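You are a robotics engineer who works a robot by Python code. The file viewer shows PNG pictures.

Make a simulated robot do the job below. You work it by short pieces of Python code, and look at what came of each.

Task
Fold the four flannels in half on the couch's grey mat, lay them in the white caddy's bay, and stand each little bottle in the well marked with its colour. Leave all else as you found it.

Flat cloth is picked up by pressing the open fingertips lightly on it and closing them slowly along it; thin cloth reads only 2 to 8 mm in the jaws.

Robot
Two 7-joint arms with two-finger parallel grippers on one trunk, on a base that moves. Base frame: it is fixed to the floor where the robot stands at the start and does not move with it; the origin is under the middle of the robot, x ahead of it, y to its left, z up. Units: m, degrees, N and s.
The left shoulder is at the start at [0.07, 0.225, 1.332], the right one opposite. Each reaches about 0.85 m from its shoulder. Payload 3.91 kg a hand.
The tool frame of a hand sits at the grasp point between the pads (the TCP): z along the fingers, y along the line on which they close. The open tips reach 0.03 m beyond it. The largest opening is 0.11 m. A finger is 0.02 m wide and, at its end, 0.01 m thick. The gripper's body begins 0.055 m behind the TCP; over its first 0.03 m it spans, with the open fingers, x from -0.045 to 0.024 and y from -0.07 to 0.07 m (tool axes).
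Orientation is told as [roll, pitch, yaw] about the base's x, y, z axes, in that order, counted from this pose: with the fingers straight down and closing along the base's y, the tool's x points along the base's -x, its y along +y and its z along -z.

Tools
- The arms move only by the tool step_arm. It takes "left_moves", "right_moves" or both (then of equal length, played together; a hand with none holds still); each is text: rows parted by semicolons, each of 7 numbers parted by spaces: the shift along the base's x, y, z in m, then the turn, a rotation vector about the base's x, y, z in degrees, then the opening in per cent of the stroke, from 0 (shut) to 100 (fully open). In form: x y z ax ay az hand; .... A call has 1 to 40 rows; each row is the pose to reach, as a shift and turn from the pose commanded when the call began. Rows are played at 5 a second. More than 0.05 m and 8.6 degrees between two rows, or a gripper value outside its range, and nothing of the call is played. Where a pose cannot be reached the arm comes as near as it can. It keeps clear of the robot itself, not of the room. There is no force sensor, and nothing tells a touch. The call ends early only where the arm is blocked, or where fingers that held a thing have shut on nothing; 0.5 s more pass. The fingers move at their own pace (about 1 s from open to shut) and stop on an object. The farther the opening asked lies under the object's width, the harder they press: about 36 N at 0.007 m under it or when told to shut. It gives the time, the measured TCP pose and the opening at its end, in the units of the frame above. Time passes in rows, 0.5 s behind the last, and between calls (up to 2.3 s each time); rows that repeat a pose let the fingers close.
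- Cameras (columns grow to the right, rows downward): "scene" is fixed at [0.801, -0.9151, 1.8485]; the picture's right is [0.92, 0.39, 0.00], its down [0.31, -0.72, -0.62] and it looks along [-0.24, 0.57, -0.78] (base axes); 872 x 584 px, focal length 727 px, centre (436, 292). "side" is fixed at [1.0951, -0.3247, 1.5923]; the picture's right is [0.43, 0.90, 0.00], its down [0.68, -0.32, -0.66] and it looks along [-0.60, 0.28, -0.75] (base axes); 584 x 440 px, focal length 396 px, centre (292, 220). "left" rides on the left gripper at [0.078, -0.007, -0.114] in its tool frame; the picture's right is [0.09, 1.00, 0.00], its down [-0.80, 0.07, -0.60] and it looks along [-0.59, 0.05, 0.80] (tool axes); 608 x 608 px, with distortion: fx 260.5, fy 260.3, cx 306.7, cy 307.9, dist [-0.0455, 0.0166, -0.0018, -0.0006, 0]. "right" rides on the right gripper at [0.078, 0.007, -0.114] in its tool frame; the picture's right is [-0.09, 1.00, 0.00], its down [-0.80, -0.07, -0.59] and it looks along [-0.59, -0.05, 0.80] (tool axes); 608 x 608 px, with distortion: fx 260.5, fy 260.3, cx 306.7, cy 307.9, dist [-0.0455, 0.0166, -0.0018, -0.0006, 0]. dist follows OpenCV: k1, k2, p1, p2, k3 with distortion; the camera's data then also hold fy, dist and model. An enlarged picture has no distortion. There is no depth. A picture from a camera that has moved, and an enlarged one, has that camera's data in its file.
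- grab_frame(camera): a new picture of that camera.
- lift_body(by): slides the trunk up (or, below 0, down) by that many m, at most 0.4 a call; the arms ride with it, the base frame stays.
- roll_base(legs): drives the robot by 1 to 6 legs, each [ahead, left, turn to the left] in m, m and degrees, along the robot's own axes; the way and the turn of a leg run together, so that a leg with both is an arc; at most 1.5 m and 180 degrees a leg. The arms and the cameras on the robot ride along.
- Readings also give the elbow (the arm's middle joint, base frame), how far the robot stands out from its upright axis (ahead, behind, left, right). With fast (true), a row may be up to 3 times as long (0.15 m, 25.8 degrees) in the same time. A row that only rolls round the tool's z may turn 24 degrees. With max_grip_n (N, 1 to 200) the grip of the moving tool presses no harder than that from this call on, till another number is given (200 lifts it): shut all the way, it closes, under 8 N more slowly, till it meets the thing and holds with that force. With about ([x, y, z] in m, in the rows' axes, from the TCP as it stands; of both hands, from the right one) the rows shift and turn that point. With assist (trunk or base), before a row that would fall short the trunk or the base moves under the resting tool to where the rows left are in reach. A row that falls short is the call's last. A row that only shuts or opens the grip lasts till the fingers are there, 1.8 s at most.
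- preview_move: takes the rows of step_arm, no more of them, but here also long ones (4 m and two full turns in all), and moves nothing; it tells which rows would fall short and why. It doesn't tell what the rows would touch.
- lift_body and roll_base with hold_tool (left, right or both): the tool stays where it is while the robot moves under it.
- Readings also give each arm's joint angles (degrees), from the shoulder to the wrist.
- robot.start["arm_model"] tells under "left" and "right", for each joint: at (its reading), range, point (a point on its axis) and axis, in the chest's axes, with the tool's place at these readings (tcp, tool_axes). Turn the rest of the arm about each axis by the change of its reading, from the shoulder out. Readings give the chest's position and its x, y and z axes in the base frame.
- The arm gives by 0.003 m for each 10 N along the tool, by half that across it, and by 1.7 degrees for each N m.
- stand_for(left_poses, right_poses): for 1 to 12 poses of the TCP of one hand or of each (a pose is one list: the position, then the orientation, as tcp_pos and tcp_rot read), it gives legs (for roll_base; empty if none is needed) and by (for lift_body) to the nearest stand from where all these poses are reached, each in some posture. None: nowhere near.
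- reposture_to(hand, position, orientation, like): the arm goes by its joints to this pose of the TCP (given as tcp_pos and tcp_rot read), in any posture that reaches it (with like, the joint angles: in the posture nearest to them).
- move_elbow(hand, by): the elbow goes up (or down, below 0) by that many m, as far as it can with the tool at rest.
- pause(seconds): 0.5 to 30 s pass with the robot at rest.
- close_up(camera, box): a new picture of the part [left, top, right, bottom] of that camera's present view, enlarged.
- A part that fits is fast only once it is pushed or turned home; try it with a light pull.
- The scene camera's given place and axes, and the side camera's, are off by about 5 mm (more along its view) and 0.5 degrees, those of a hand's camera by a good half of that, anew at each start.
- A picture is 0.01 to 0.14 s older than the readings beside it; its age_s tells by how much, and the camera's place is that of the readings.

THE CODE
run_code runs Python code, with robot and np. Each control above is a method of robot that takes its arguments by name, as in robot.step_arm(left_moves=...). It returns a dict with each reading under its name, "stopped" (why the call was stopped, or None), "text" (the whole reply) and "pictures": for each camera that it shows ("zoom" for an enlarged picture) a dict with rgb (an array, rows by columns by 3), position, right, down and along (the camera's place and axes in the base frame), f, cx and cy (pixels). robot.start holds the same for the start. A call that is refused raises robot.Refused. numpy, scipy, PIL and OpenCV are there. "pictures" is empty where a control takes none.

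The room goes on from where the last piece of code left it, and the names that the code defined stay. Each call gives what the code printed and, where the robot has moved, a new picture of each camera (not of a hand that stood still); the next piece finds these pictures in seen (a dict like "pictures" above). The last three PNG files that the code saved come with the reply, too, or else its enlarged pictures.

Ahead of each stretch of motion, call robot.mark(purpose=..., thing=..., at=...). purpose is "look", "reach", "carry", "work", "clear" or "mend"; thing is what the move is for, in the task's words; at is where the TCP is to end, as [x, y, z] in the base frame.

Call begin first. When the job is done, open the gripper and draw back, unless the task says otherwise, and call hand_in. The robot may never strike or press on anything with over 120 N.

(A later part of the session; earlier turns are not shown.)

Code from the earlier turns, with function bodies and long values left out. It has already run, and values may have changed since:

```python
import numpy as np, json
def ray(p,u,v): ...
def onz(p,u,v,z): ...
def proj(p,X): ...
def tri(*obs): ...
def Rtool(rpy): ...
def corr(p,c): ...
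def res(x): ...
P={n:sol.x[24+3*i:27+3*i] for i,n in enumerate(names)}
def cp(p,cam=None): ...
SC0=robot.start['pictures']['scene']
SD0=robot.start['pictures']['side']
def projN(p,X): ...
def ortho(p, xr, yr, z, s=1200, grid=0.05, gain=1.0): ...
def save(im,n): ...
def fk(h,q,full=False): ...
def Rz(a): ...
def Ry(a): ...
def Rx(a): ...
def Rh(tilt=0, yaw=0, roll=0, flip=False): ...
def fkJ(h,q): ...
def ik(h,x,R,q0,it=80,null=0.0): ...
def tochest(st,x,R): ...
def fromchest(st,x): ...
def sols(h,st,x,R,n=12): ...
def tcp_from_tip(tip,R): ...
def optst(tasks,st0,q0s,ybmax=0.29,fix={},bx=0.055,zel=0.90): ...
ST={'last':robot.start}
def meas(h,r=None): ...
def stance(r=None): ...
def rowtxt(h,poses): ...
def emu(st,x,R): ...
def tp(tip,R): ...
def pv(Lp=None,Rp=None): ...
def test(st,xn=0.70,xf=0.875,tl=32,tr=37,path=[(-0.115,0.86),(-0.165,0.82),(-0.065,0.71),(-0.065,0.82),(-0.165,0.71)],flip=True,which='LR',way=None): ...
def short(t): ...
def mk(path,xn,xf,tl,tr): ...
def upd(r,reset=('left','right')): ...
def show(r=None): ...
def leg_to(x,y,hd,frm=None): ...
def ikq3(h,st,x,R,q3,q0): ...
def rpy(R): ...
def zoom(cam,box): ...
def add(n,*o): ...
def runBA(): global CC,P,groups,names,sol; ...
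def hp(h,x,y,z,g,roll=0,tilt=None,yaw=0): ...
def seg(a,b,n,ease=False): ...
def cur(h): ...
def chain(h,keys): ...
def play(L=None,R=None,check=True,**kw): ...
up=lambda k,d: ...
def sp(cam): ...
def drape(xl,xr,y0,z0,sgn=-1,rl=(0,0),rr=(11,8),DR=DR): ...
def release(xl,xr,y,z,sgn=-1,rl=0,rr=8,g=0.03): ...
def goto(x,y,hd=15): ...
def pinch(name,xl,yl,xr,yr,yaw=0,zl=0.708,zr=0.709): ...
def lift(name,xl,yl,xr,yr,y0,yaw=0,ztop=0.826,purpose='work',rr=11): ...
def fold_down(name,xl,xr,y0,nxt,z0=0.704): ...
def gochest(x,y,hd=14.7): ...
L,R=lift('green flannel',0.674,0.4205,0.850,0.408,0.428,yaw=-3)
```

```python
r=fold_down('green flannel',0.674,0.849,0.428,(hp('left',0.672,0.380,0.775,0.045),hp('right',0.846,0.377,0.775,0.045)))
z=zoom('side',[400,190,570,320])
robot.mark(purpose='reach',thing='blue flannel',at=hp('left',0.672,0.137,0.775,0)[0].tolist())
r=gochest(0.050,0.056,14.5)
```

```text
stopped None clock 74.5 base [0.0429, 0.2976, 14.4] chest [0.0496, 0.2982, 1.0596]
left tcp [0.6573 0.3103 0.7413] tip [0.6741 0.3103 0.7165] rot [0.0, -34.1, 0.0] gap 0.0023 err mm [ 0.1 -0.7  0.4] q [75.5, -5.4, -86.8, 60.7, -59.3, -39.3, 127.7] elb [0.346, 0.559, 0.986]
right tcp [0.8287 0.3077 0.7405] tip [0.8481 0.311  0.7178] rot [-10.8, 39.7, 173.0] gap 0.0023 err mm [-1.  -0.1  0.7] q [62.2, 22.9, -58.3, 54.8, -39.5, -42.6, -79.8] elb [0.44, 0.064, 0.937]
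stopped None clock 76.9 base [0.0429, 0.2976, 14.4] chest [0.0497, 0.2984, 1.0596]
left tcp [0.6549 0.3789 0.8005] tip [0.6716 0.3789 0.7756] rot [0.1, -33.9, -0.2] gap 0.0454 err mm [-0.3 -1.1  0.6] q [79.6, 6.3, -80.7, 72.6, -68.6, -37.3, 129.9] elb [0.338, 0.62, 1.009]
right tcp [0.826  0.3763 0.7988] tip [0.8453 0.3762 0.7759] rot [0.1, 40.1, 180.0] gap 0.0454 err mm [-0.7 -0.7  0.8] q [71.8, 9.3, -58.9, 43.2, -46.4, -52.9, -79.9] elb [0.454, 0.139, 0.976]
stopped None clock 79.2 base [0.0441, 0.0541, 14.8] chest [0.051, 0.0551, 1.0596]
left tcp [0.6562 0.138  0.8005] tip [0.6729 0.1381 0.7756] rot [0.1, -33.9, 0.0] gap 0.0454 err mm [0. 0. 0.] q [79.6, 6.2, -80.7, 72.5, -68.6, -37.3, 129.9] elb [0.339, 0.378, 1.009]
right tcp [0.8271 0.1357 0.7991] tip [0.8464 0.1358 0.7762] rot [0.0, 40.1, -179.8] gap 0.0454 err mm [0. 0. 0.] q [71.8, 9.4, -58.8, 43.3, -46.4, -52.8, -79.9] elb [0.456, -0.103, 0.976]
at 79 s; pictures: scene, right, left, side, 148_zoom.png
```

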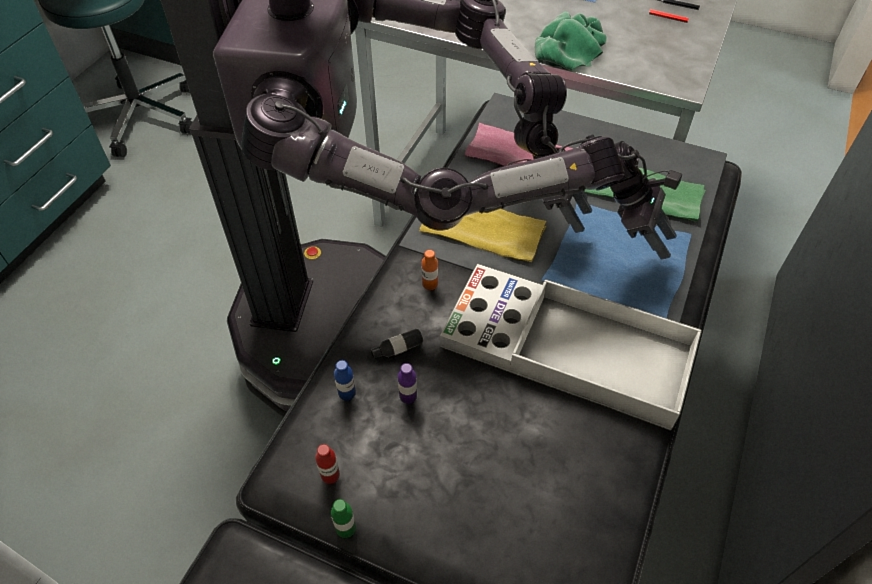

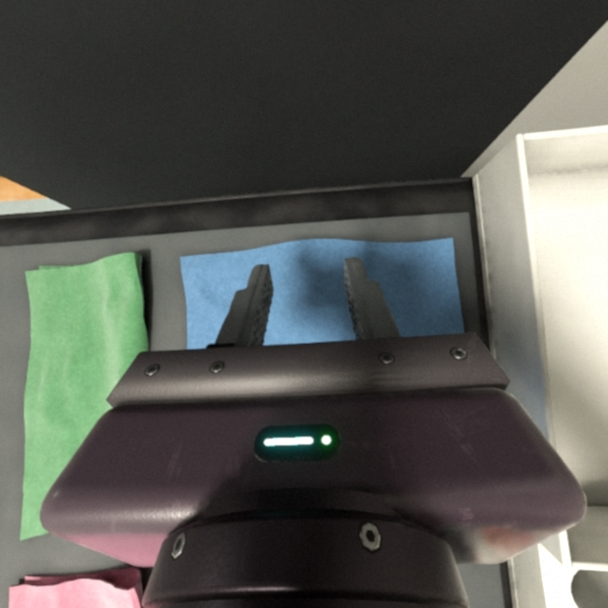

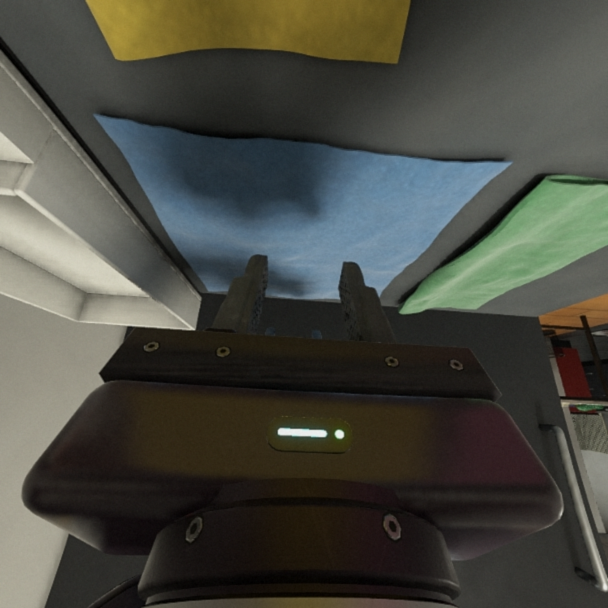

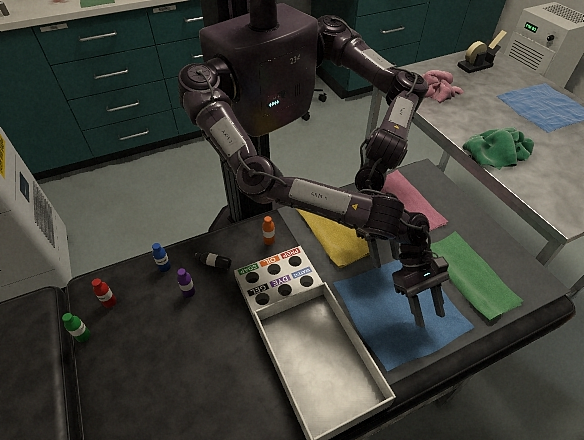

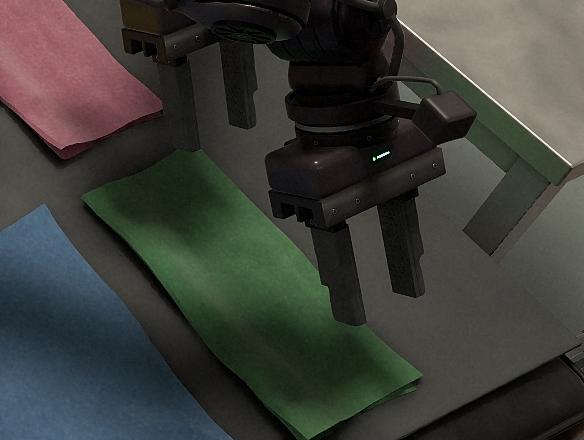

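```python
print([onz(sp('right'),*uv,0.707) for uv in [(180,257),(453,238)]],[onz(sp('left'),*uv,0.707) for uv in [(93,114),(512,162)]])
pinch('blue flannel',0.673,0.137,0.852,0.1325,yaw=-1)
L,R=lift('blue flannel',0.673,0.137,0.852,0.1325,0.193,yaw=-1,rr=13)
r=play(L,R)
z=zoom('side',[330,210,500,370]);z=zoom('scene',[520,140,720,300])
```

```text
[array([0.8845, 0.2584, 0.707 ]), array([0.8838, 0.0078, 0.707 ])] [array([0.6324, 0.0119, 0.707 ]), array([0.6346, 0.2638, 0.707 ])]
stopped None clock 80.5 base [0.0441, 0.0539, 14.9] chest [0.0503, 0.0554, 1.0597]
left tcp [0.6563 0.1376 0.7347] tip [0.673  0.1374 0.7098] rot [0.1, -33.9, -0.8] gap 0.0454 err mm [0.1 0.3 1.8] q [73.9, 6.5, -85.4, 69.9, -57.7, -38.5, 122.9] elb [0.332, 0.377, 0.978]
right tcp [0.833  0.1337 0.734 ] tip [0.8524 0.1334 0.7111] rot [-0.1, 40.2, 179.1] gap 0.0454 err mm [0.3 0.9 2. ] q [68.9, 6.3, -64.5, 34.8, -35.9, -46.6, -83.7] elb [0.448, -0.087, 0.96]
stopped None clock 84.5 base [0.0441, 0.054, 14.9] chest [0.0498, 0.0552, 1.0596]
left tcp [0.6562 0.1375 0.7346] tip [0.6731 0.1373 0.7098] rot [0.3, -34.3, -1.2] gap 0.0022 err mm [-0.   0.2  1.7] q [73.8, 6.7, -85.6, 70.2, -57.1, -38.7, 122.4] elb [0.331, 0.378, 0.978]
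right tcp [0.833  0.1334 0.734 ] tip [0.8524 0.1329 0.7111] rot [0.3, 40.2, 179.1] gap 0.002 err mm [0.3 0.6 2. ] q [69.0, 5.9, -64.6, 34.2, -35.8, -46.7, -83.8] elb [0.448, -0.085, 0.96]
stopped None clock 87.3 base [0.0441, 0.054, 14.9] chest [0.051, 0.0558, 1.059]
left tcp [0.6562 0.1936 0.8508] tip [0.673  0.1937 0.826 ] rot [0.3, -34.1, -0.2] gap 0.0022 err mm [-0.   0.6 -0.1] q [82.9, 14.0, -75.7, 77.9, -74.7, -34.0, 129.0] elb [0.326, 0.417, 1.028]
right tcp [0.8313 0.1874 0.8489] tip [0.8507 0.1925 0.8266] rot [-16.7, 39.1, 169.2] gap 0.002 err mm [-0.4 -0.4 -0.5] q [74.7, 5.7, -52.8, 40.6, -45.4, -48.0, -76.6] elb [0.457, -0.084, 0.992]
at 88 s; pictures: scene, right, left, side, 157_zoom.png, 158_zoom.png
```

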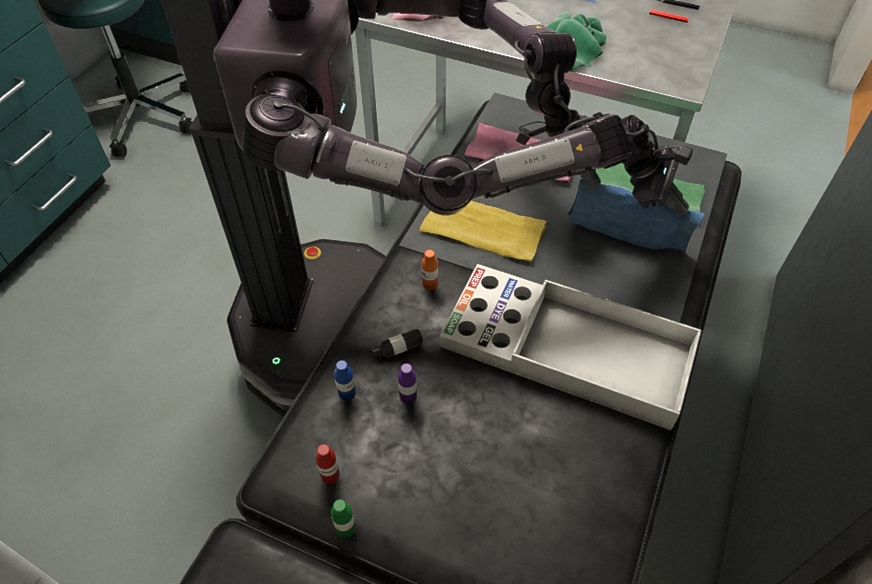

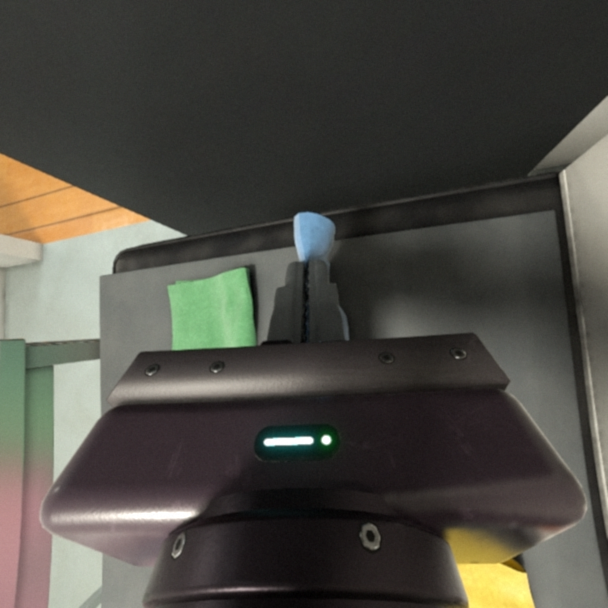

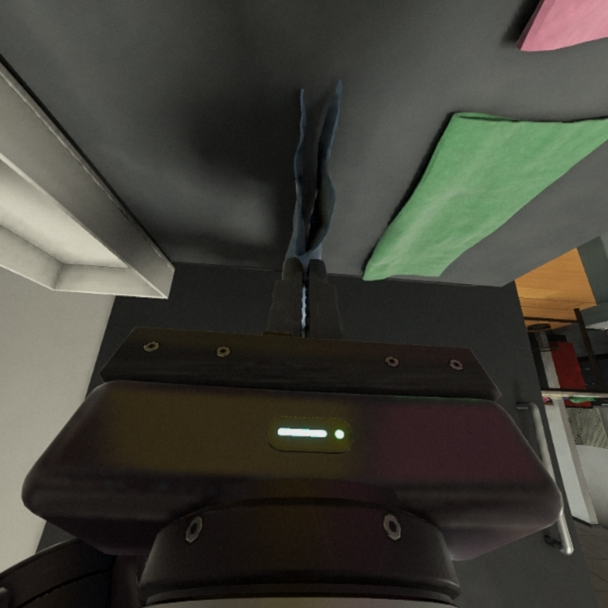

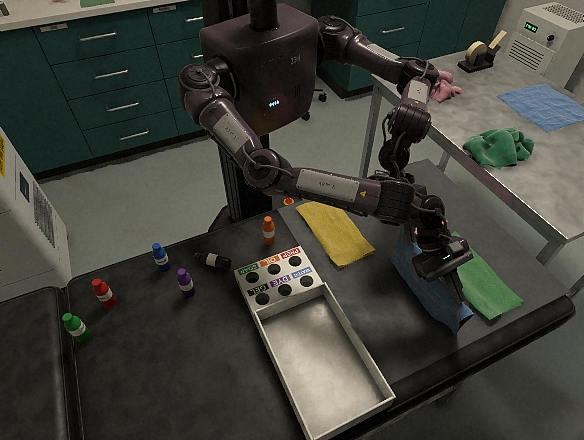

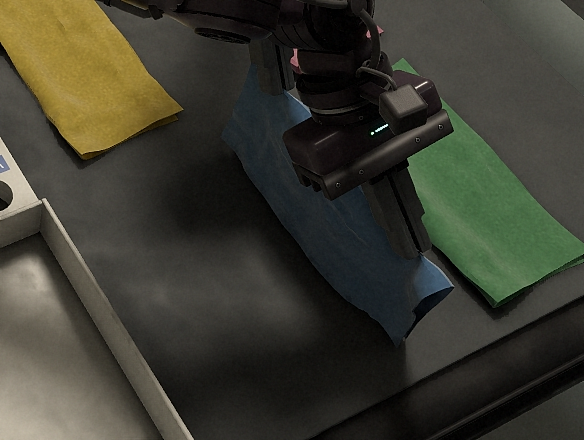

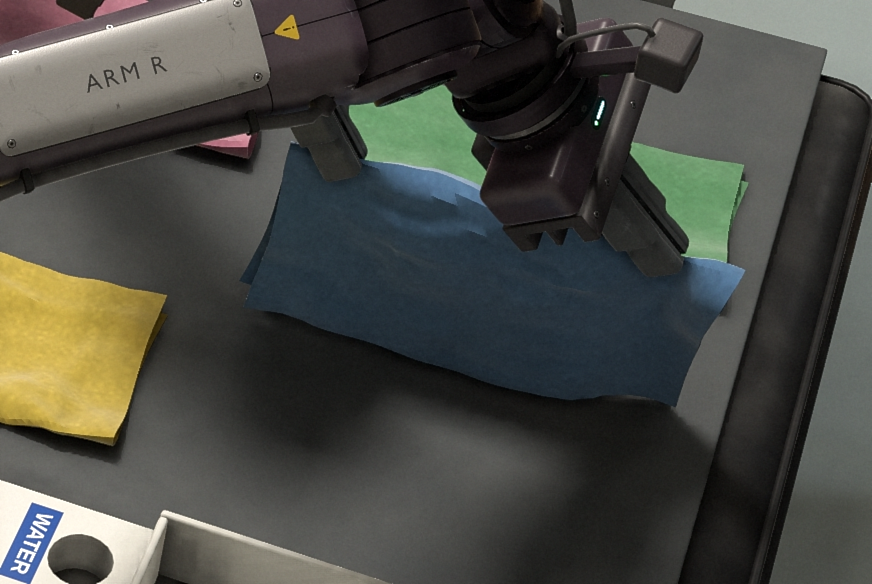

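```python
L,R=drape(0.673,0.851,0.193,0.704,rr=(13,6))
robot.mark(purpose='work',thing='blue flannel',at=L[-1][0].tolist())
play(L,R)
L,R=release(0.673,0.851,0.076,0.716,rr=6)
L[-1]=hp('left',0.675,0.062,0.745,0.04);R[-1]=hp('right',0.851,0.062,0.746,0.04,roll=2)
robot.mark(purpose='clear',thing='blue flannel',at=L[-1][0].tolist())
r=play(L,R)
z=zoom('side',[320,230,480,370]);Lz=zoom('left',[200,100,500,400]);Rz_=zoom('right',[130,130,430,430])
```

```text
stopped None clock 91.2 base [0.0441, 0.054, 14.9] chest [0.051, 0.0547, 1.0599]
left tcp [0.6561 0.0762 0.7408] tip [0.673  0.0762 0.716 ] rot [0.0, -34.2, 0.0] gap 0.0022 err mm [-0.1  0.2 -0.1] q [74.3, -3.7, -85.3, 62.7, -59.4, -40.9, 126.4] elb [0.343, 0.325, 0.981]
right tcp [0.8318 0.0738 0.74  ] tip [0.851  0.0762 0.7171] rot [-7.9, 39.6, 174.7] gap 0.002 err mm [0.1 0.2 0.1] q [64.3, 20.8, -60.8, 51.8, -40.2, -43.3, -79.1] elb [0.447, -0.165, 0.944]
stopped None clock 93.1 base [0.0441, 0.054, 14.9] chest [0.051, 0.0546, 1.0597]
left tcp [0.6581 0.0621 0.7699] tip [0.6749 0.0621 0.745 ] rot [0.1, -34.0, -0.1] gap 0.0401 err mm [-0.1  0.1  0. ] q [77.0, -6.5, -83.2, 61.1, -63.9, -40.3, 129.0] elb [0.349, 0.312, 0.996]
right tcp [0.8316 0.0607 0.7692] tip [0.8509 0.0614 0.7463] rot [-2.5, 40.1, 178.2] gap 0.04 err mm [-0.1 -0.5  0.2] q [66.7, 22.0, -59.8, 54.2, -46.2, -47.6, -78.0] elb [0.451, -0.171, 0.956]
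at 93 s; pictures: scene, right, left, side, 164_zoom.png, 165_zoom.png, 166_zoom.png
```

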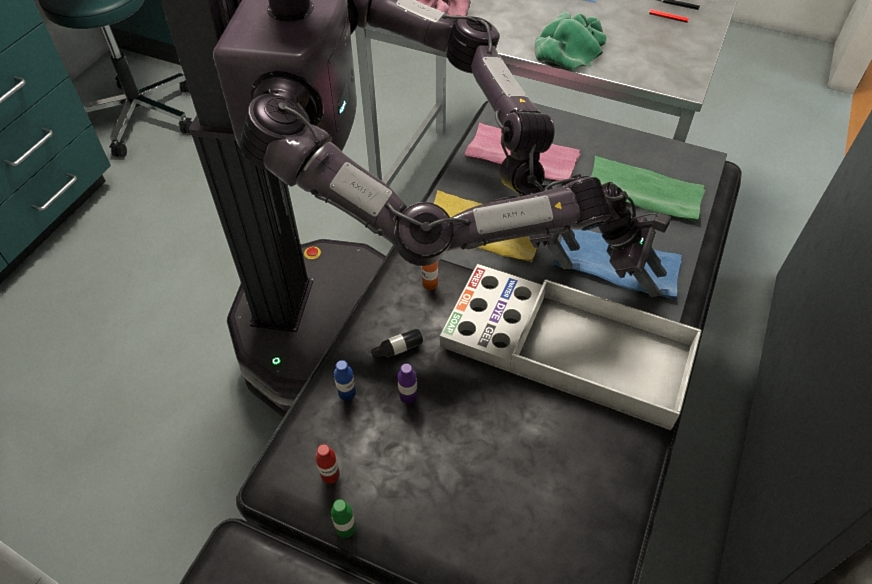

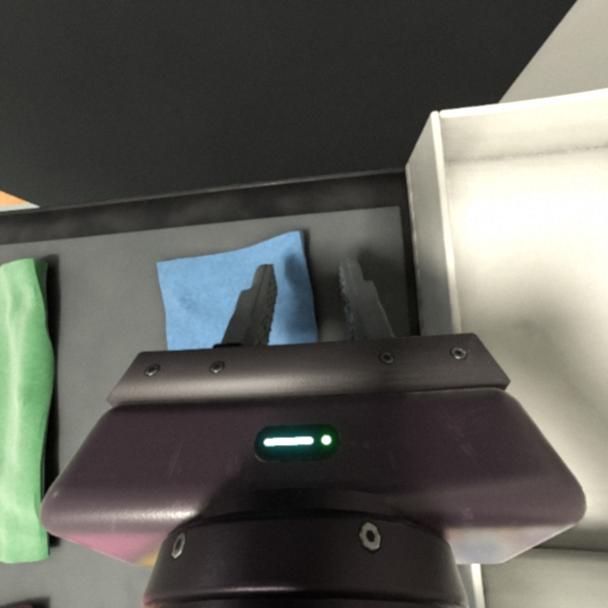

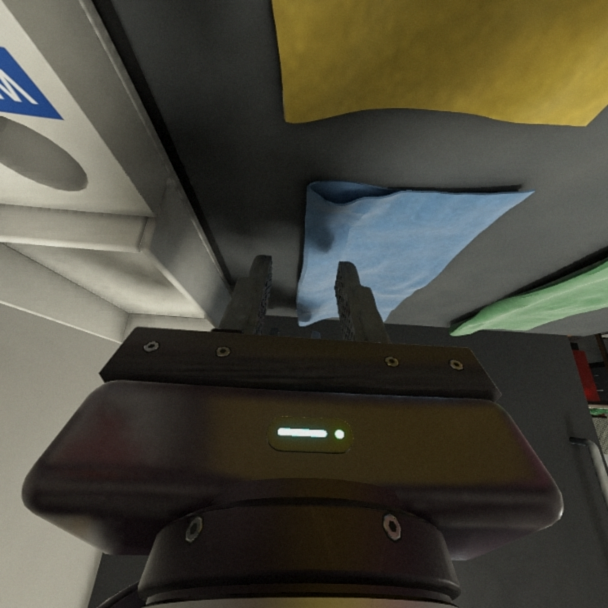

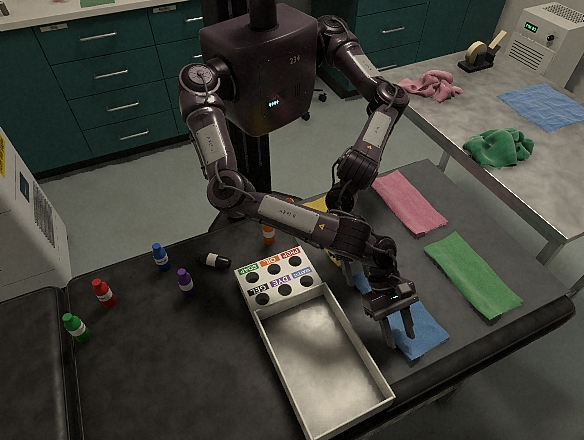

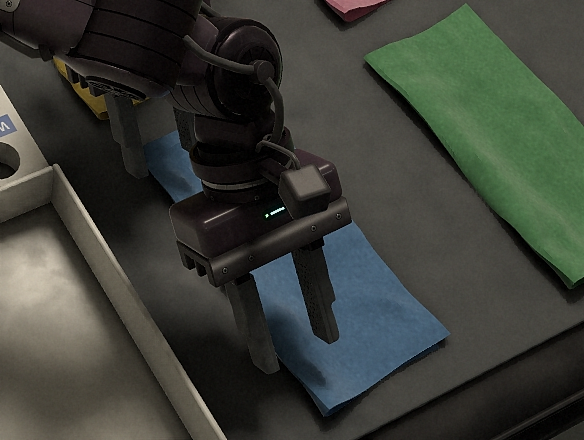

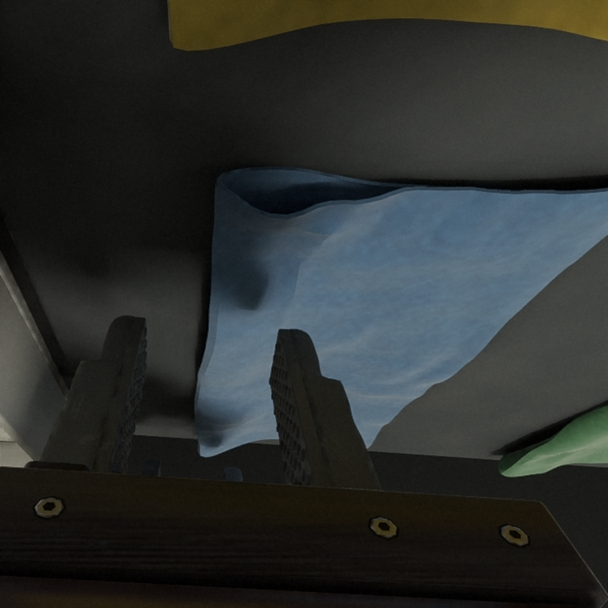

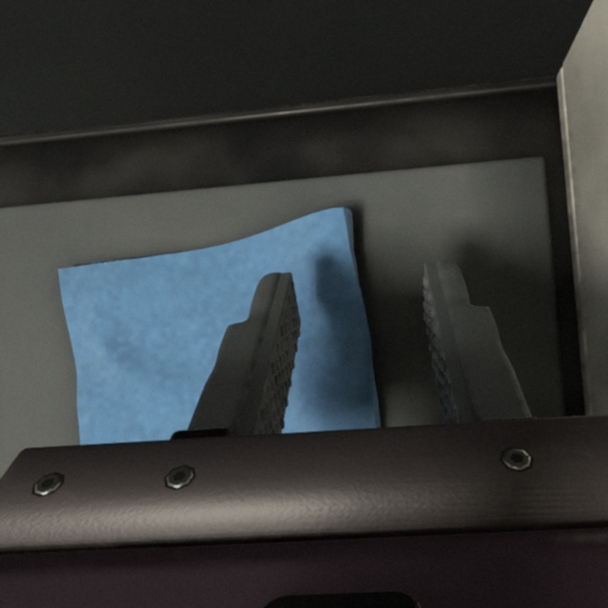

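```python
a=ortho(cp(Rz_),(0.78,0.93),(0.0,0.22),0.712,s=3000,grid=0.02,gain=1.2)
b=ortho(cp(Lz),(0.60,0.80),(0.0,0.22),0.712,s=3000,grid=0.02,gain=2)
save(np.vstack([a,b]),'a.png')
print('crease near',tri((cp(Lz),216,182),(sp('side'),360,267)))
def emuk(st,k): 
    p,R=emu(st,k[0],k[1]);return (p,R,k[2])
for st in [(0.051,-0.195,14.9,1.06),(0.051,-0.18,14.9,1.06),(0.051,-0.17,14.9,1.06)]:
  for xf in (0.868,0.878):
    path=[(-0.05,0.885,0,13),(-0.05,0.83,0,13),(-0.075,0.80,0,11),(-0.12,0.765,-2,5),(-0.165,0.72,-5,0),(-0.18,0.73,-5,0),(-0.17,0.79,-5,0)]
    print(st,xf,short(pv([emuk(st,hp('left',0.70,y,z,0,rl)) for y,z,rl,rr in path],[emuk(st,hp('right',xf,y,z,0,rr)) for y,z,rl,rr in path])))
```

```text
crease near (array([0.6295, 0.0747, 0.7303]), [0.0166, 0.0166])
(0.051, -0.195, 14.9, 1.06) 0.868 OK
(0.051, -0.195, 14.9, 1.06) 0.878 OK
(0.051, -0.18, 14.9, 1.06) 0.868 OK
(0.051, -0.18, 14.9, 1.06) 0.878 OK
(0.051, -0.17, 14.9, 1.06) 0.868 OK
(0.051, -0.17, 14.9, 1.06) 0.878 OK
at 93 s; pictures: scene, side, a.png
```

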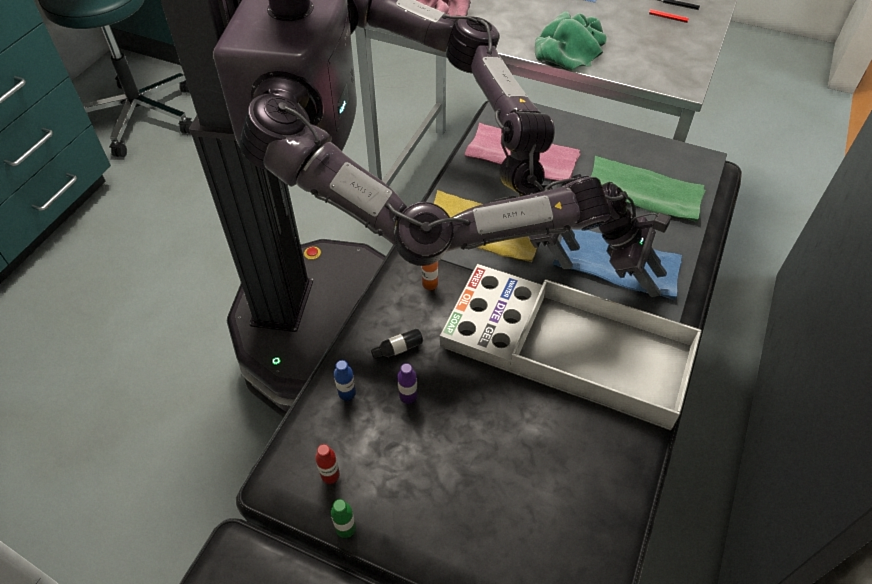

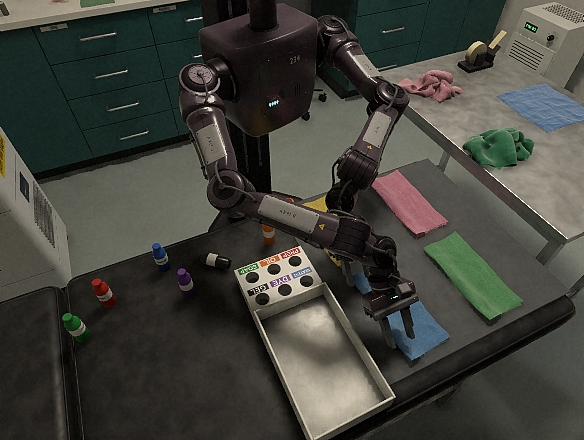

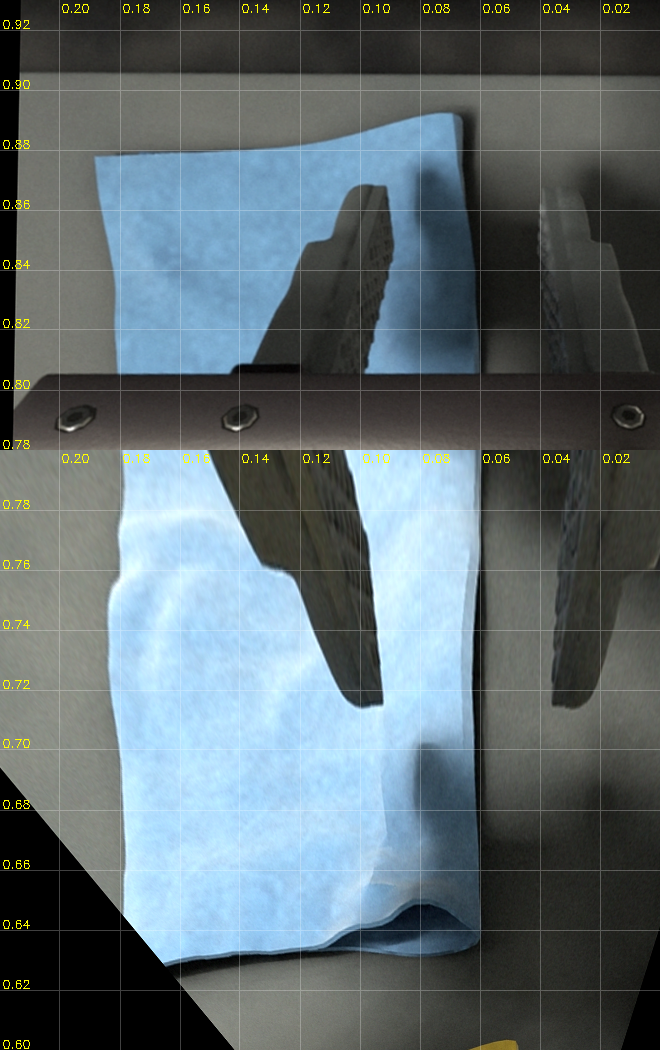

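```python
def creasegrip(name,xl,yl,xr,yr,inn=0.023,g0=0.036,first=2):
    # yl,yr: y of the fold's outer edge under each hand
    def k(h,x,yc,z,g,ro): return hp(h,x,yc+inn-max(g,0.004)/2,z,g,roll=ro)
    gl=k('left',xl,yl,0.7085,g0,3);gr=k('right',xr,yr,0.7097,g0,3)
    robot.mark(purpose='reach',thing=name,at=gl[0].tolist())
    play(chain('left',[(up(gl,0.018),first),(gl,4,True)]),chain('right',[(up(gr,0.018),first),(gr,4,True)]))
    robot.mark(purpose='reach',thing=name,at=gl[0].tolist())
    gs_=[0.032,0.028,0.024,0.020,0.016,0.012,0.008,0.0,0.0]
    gs_[6]=0.007
    L=[k('left',xl,yl,0.7085,g,3) for g in gs_];R=[k('right',xr,yr,0.7097,g,3) for g in gs_]
    return play(L,R)
r=creasegrip('blue flannel',0.674,0.061,0.851,0.063)
z=zoom('side',[320,250,460,370]);Lz=zoom('left',[200,160,420,380]);Rz_=zoom('right',[200,160,420,380])
```

```text
stopped None clock 94.5 base [0.0441, 0.054, 14.9] chest [0.0504, 0.0546, 1.0597]
left tcp [0.6572 0.0649 0.7344] tip [0.6739 0.0663 0.7095] rot [3.7, -33.8, -2.0] gap 0.0373 err mm [-0.   0.2  1.1] q [74.6, -8.2, -86.8, 57.5, -60.2, -41.7, 126.1] elb [0.3459, 0.302, 0.983]
right tcp [0.8314 0.0671 0.7339] tip [0.8508 0.0682 0.711 ] rot [-3.9, 40.1, 177.3] gap 0.0362 err mm [-0.3  0.3  1.3] q [64.7, 20.6, -62.8, 51.1, -40.0, -44.5, -79.8] elb [0.448, -0.164, 0.946]
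stopped None clock 96.6 base [0.0441, 0.0539, 14.9] chest [0.0501, 0.0541, 1.0596]
left tcp [0.6574 0.0794 0.735 ] tip [0.6743 0.0806 0.7102] rot [3.3, -34.2, -1.9] gap 0.0022 err mm [ 0.2 -1.3  1.7] q [74.5, -5.0, -86.6, 60.6, -59.7, -41.6, 125.7] elb [0.345, 0.318, 0.982]
right tcp [0.8315 0.0806 0.7342] tip [0.8508 0.0817 0.7113] rot [-3.8, 40.0, 177.3] gap 0.0022 err mm [-0.2 -2.2  1.6] q [65.4, 18.1, -63.0, 48.5, -39.6, -44.8, -80.1] elb [0.449, -0.151, 0.947]
at 97 s; pictures: scene, right, left, side, 179_zoom.png, 180_zoom.png, 181_zoom.png
```

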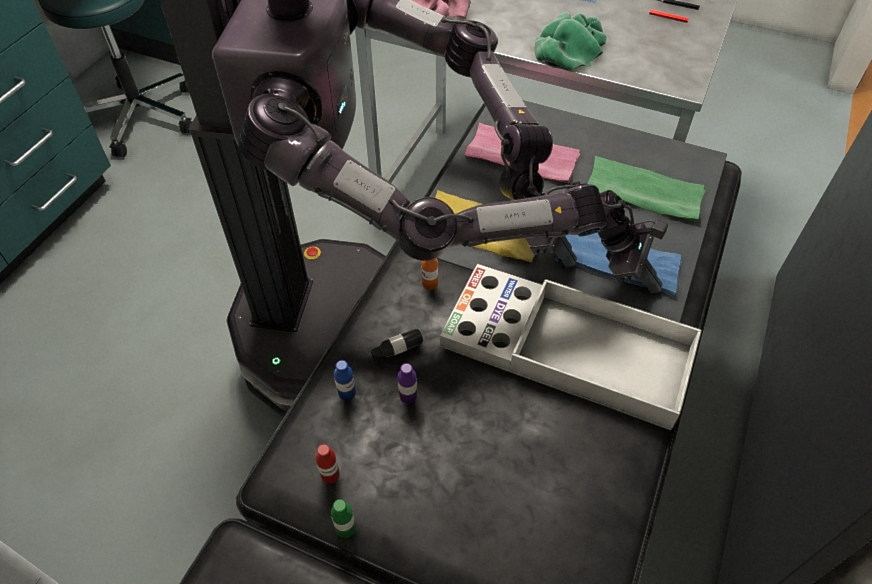

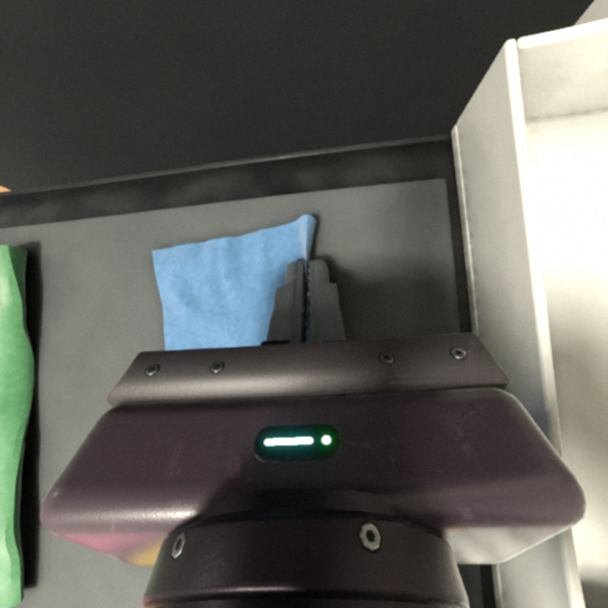

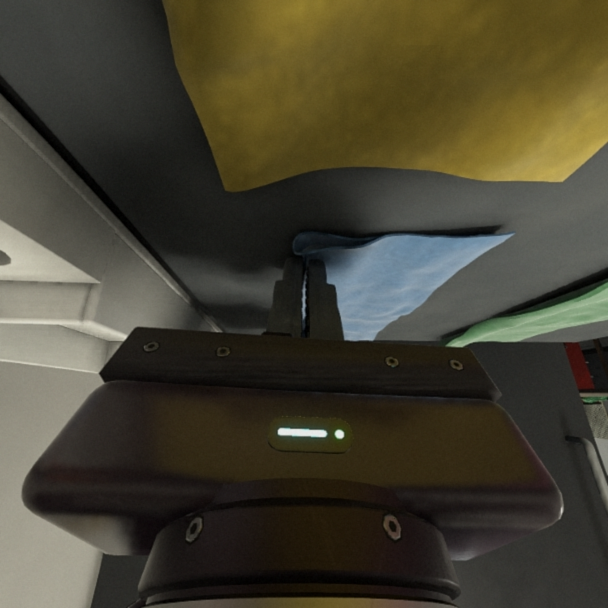

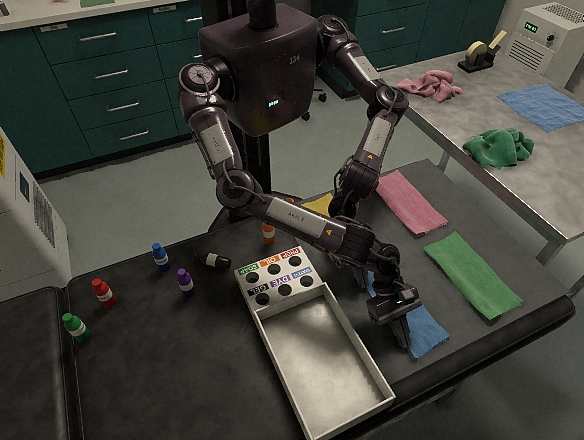

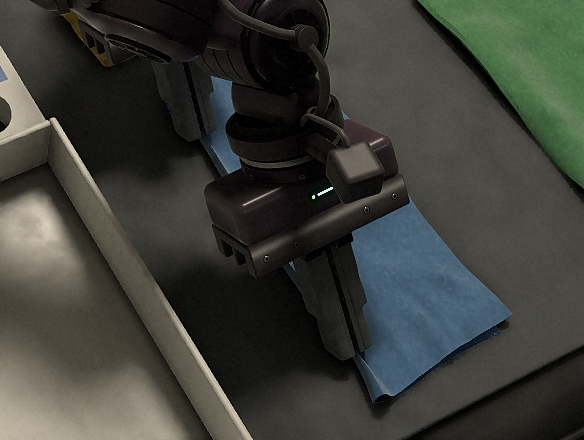

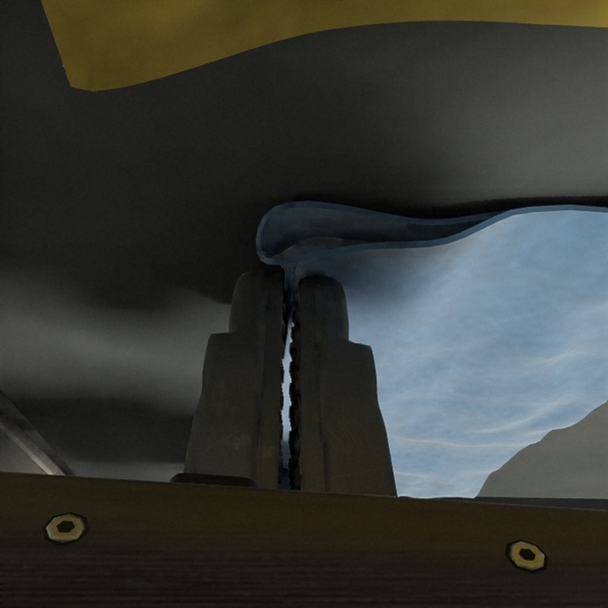

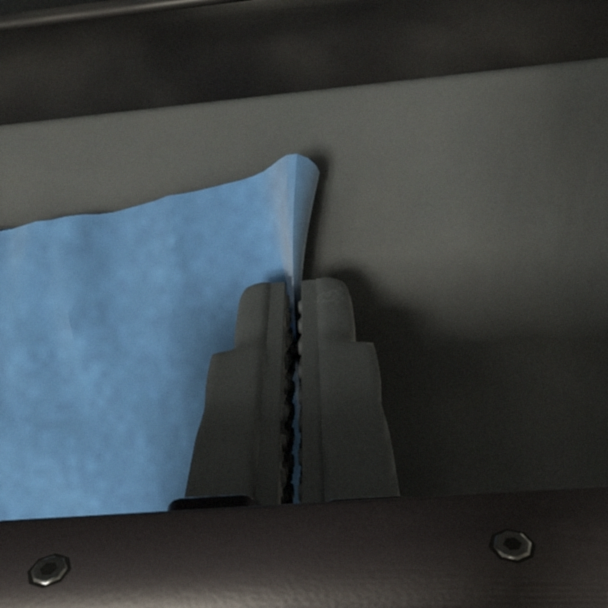

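```python
def peel(name,xl,yl,xr,yr,dx,yend,ztop=0.885):
    K=[(0.06,0.727,0.0,2),(0.28,0.760,0.05,2),(0.58,0.797,0.2,2),(0.85,0.832,0.5,2),(0.98,0.863,0.85,2),(1.0,ztop,1,2)]
    L=chain('left',[(hp('left',xl+dx*u,yl+(yend-yl)*t,z,0,roll=3*(1-t)),n) for t,z,u,n in K])
    R=chain('right',[(hp('right',xr-0.001+dx*u,yr+(yend-yr)*t,z+0.001,0,roll=3+10*t),n) for t,z,u,n in K])
    robot.mark(purpose='carry',thing=name,at=L[-1][0].tolist())
    r=play(L,R)
    assert min(r['left_finger_gap'],r['right_finger_gap'])>0.0012
    return r
r=peel('blue flannel',0.674,0.082,0.851,0.084,0.029,0.188)
z=zoom('scene',[520,120,740,300]);z=zoom('left',[180,50,440,310])
```

```text
stopped None clock 99.4 base [0.044, 0.054, 14.9] chest [0.0511, 0.0559, 1.0598]
left tcp [0.6864 0.1887 0.9096] tip [0.7032 0.1887 0.8848] rot [0.0, -34.1, -0.1] gap 0.0022 err mm [ 0.2  0.7 -0.3] q [90.7, 8.5, -75.1, 67.1, -77.1, -27.9, 126.4] elb [0.339, 0.391, 1.069]
right tcp [0.8609 0.1844 0.9087] tip [0.8802 0.1895 0.8863] rot [-16.4, 38.9, 169.7] gap 0.0022 err mm [1.2 1.6 0.3] q [84.8, -0.8, -47.6, 22.8, -44.9, -45.6, -86.2] elb [0.455, -0.05, 1.046]
at 100 s; pictures: scene, right, left, side, 185_zoom.png, 186_zoom.png
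```

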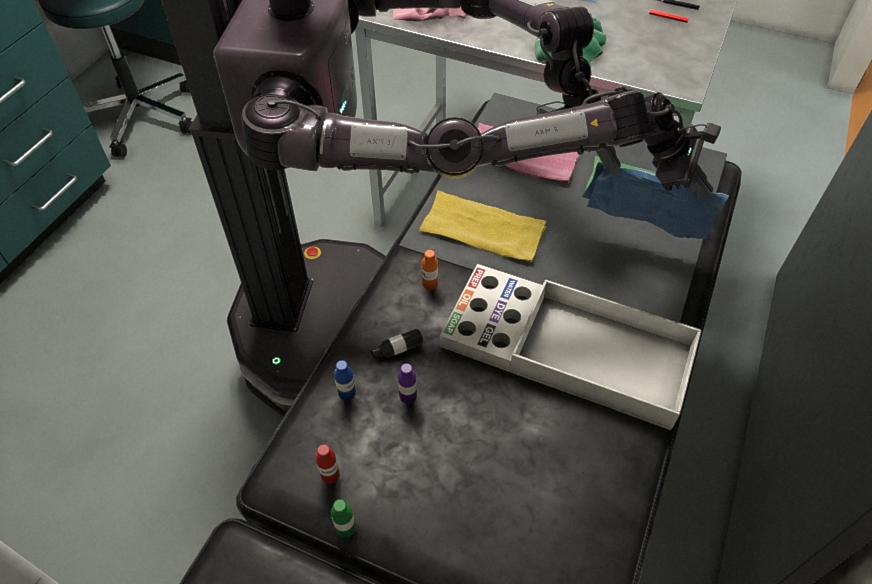

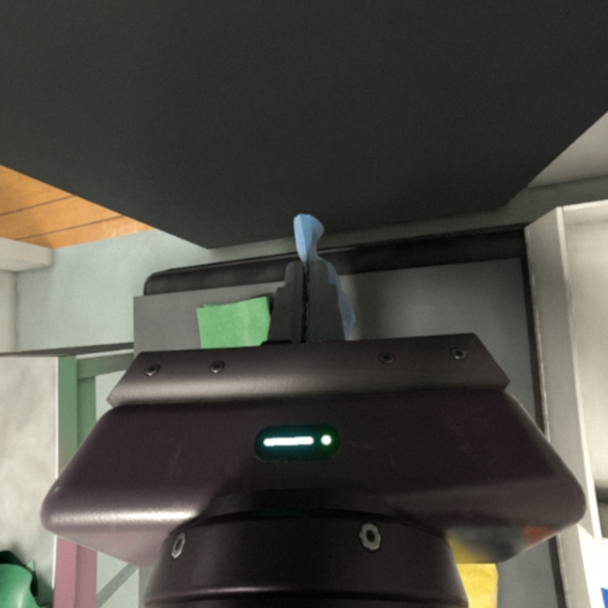

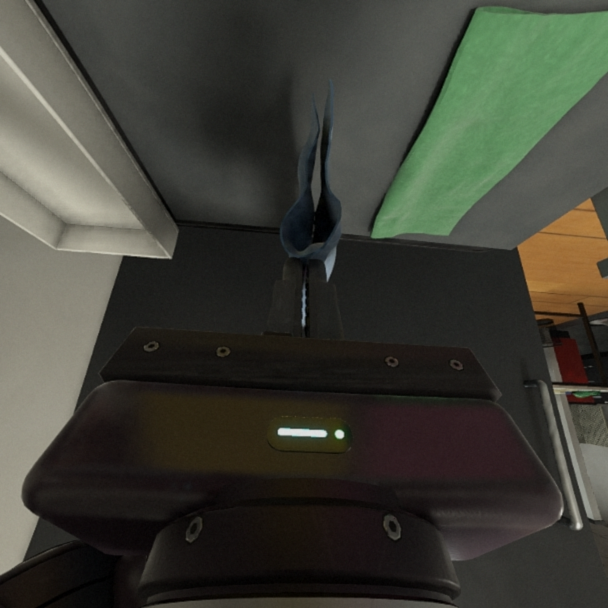

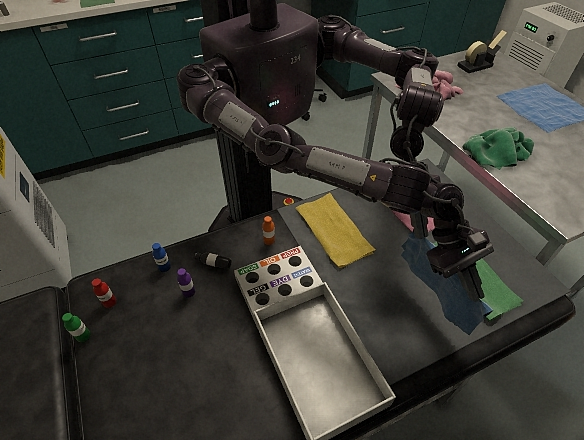

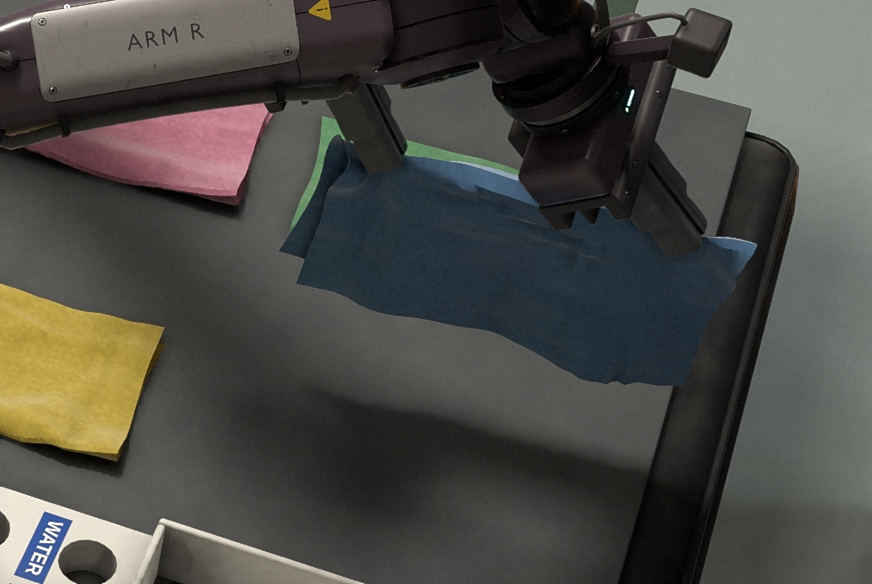

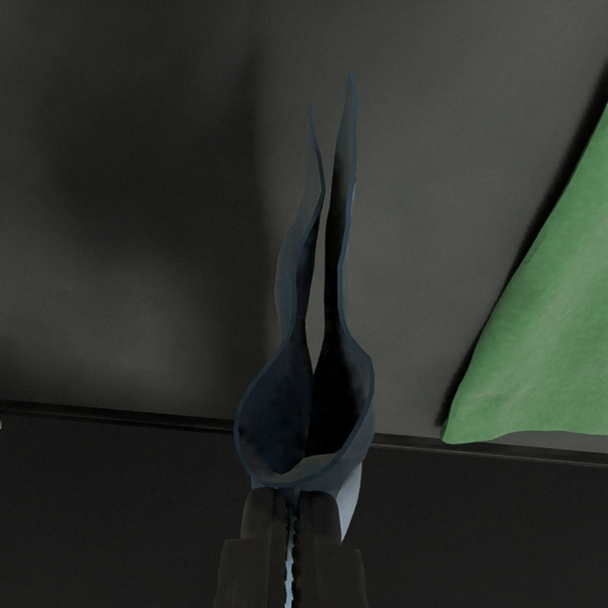

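```python
robot.mark(purpose='carry',thing='blue flannel',at=hp('left',0.703,-0.048,0.885,0)[0].tolist())
r=gochest(0.051,-0.181,14.9)
Sz=zoom('scene',[480,180,720,400]);Lz=zoom('left',[180,50,440,310]);Dz=zoom('side',[230,230,450,400])
```

```text
stopped None clock 102.2 base [0.0485, -0.1828, 14.7] chest [0.0501, -0.1773, 1.0598]
left tcp [ 0.6854 -0.0458  0.9098] tip [ 0.7022 -0.0459  0.885 ] rot [0.0, -34.1, -0.2] gap 0.0022 err mm [0. 0. 0.] q [90.7, 8.5, -75.0, 67.2, -77.2, -28.0, 126.5] elb [0.338, 0.157, 1.069]
right tcp [ 0.8599 -0.0503  0.9084] tip [ 0.8792 -0.0452  0.886 ] rot [-16.4, 38.9, 169.6] gap 0.0022 err mm [0. 0. 0.] q [84.7, -0.7, -47.6, 23.1, -45.0, -45.7, -86.0] elb [0.454, -0.285, 1.046]
at 103 s; pictures: scene, right, left, side, 189_zoom.png, 190_zoom.png, 191_zoom.png
```

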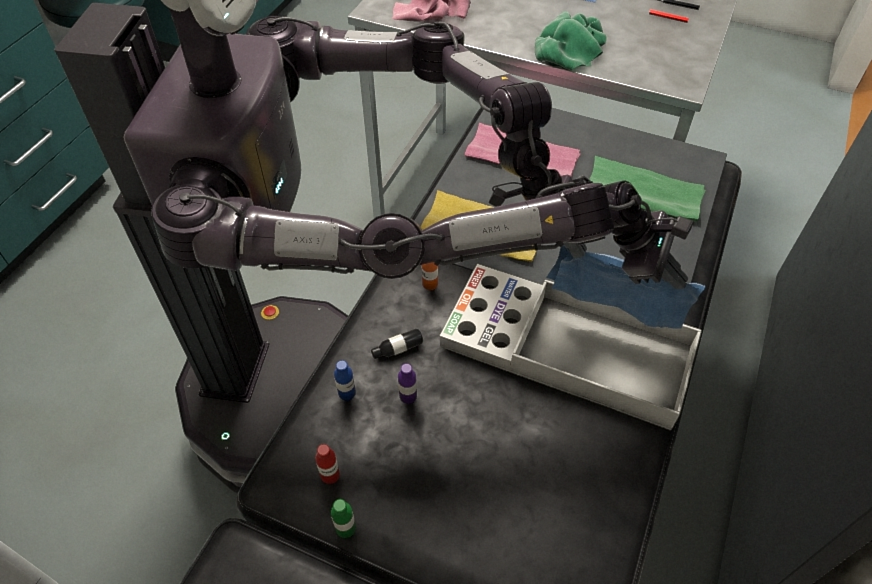

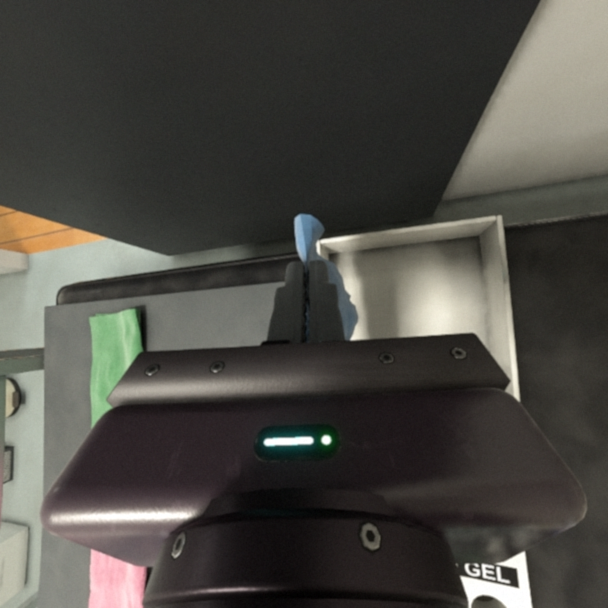

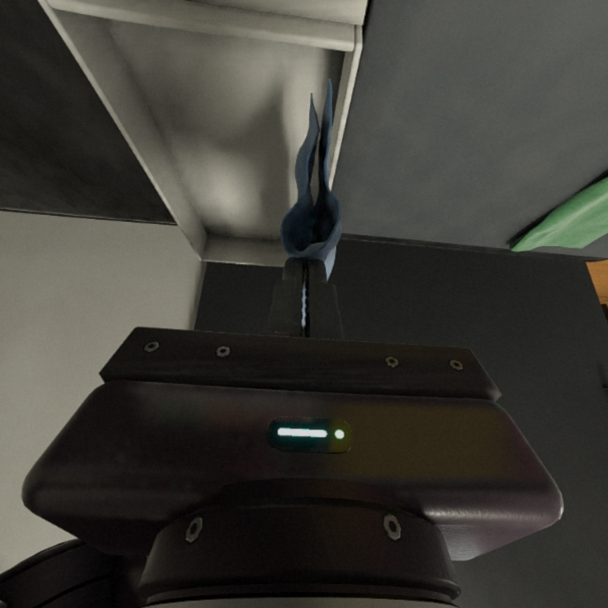

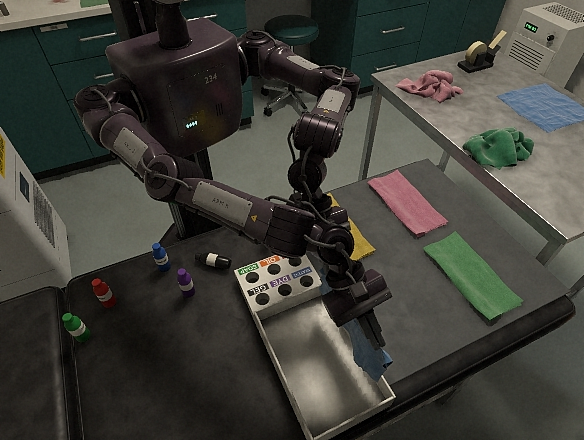

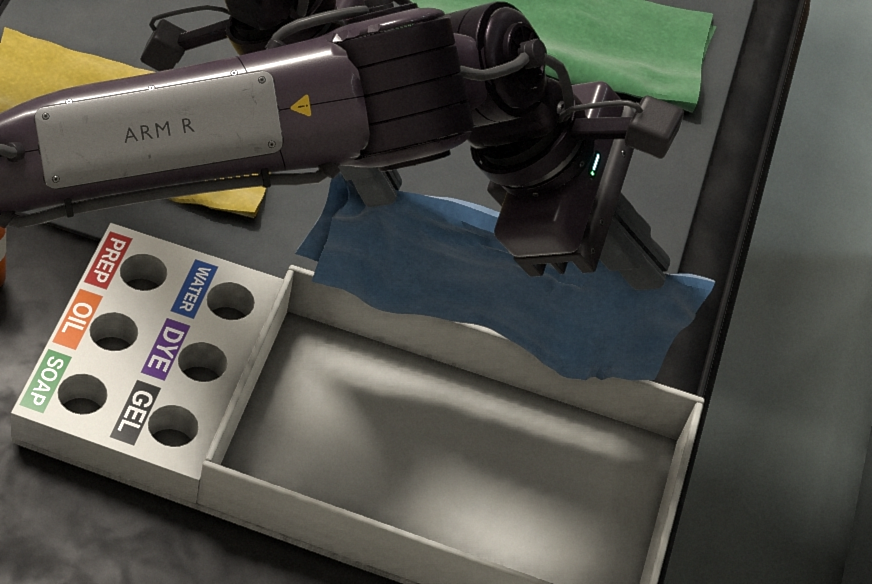

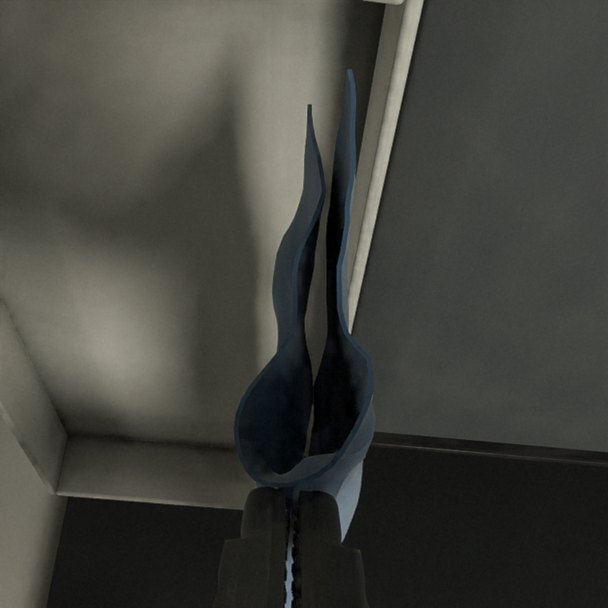

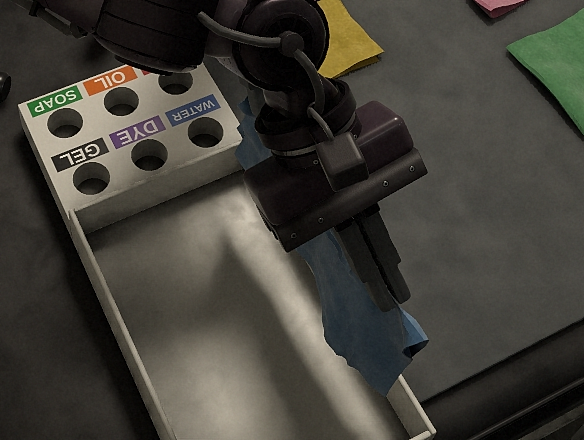

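```python
print(tri((cp(Sz),313,280),(cp(Lz),310,104)),tri((cp(Sz),296,252),(cp(Lz),351,69)))
print('far low',tri((cp(Sz),651,380),(cp(Dz),385,397)),'far top',tri((cp(Sz),714,280),(cp(Dz),428,340)))
for n in ['bay np','bay nn','bay fp','bay fn']: print(n,P[n])
print(onz(sp('left'),355,50,0.753),onz(sp('left'),66,12,0.753),onz(sp('right'),497,221,0.753),onz(sp('right'),322,245,0.753))
```

```text
(array([ 0.6656, -0.0468,  0.7742]), [0.0018, 0.0018]) (array([ 0.6487, -0.0378,  0.7876]), [0.0015, 0.0015])
far low (array([ 0.9078, -0.0512,  0.7848]), [0.0044, 0.0044]) far top (array([ 0.9155, -0.0413,  0.8909]), [0.0001, 0.0001])
bay np [ 0.6447 -0.0216  0.7531]
bay nn [ 0.6438 -0.2083  0.7533]
bay fp [ 0.9442 -0.0234  0.7531]
bay fn [ 0.9425 -0.2091  0.7532]
[ 0.6491 -0.0232  0.753 ] [ 0.6493 -0.1973  0.753 ] [ 0.938  -0.2062  0.753 ] [ 0.9381 -0.0278  0.753 ]
at 103 s; pictures: none, as the robot has not moved
```

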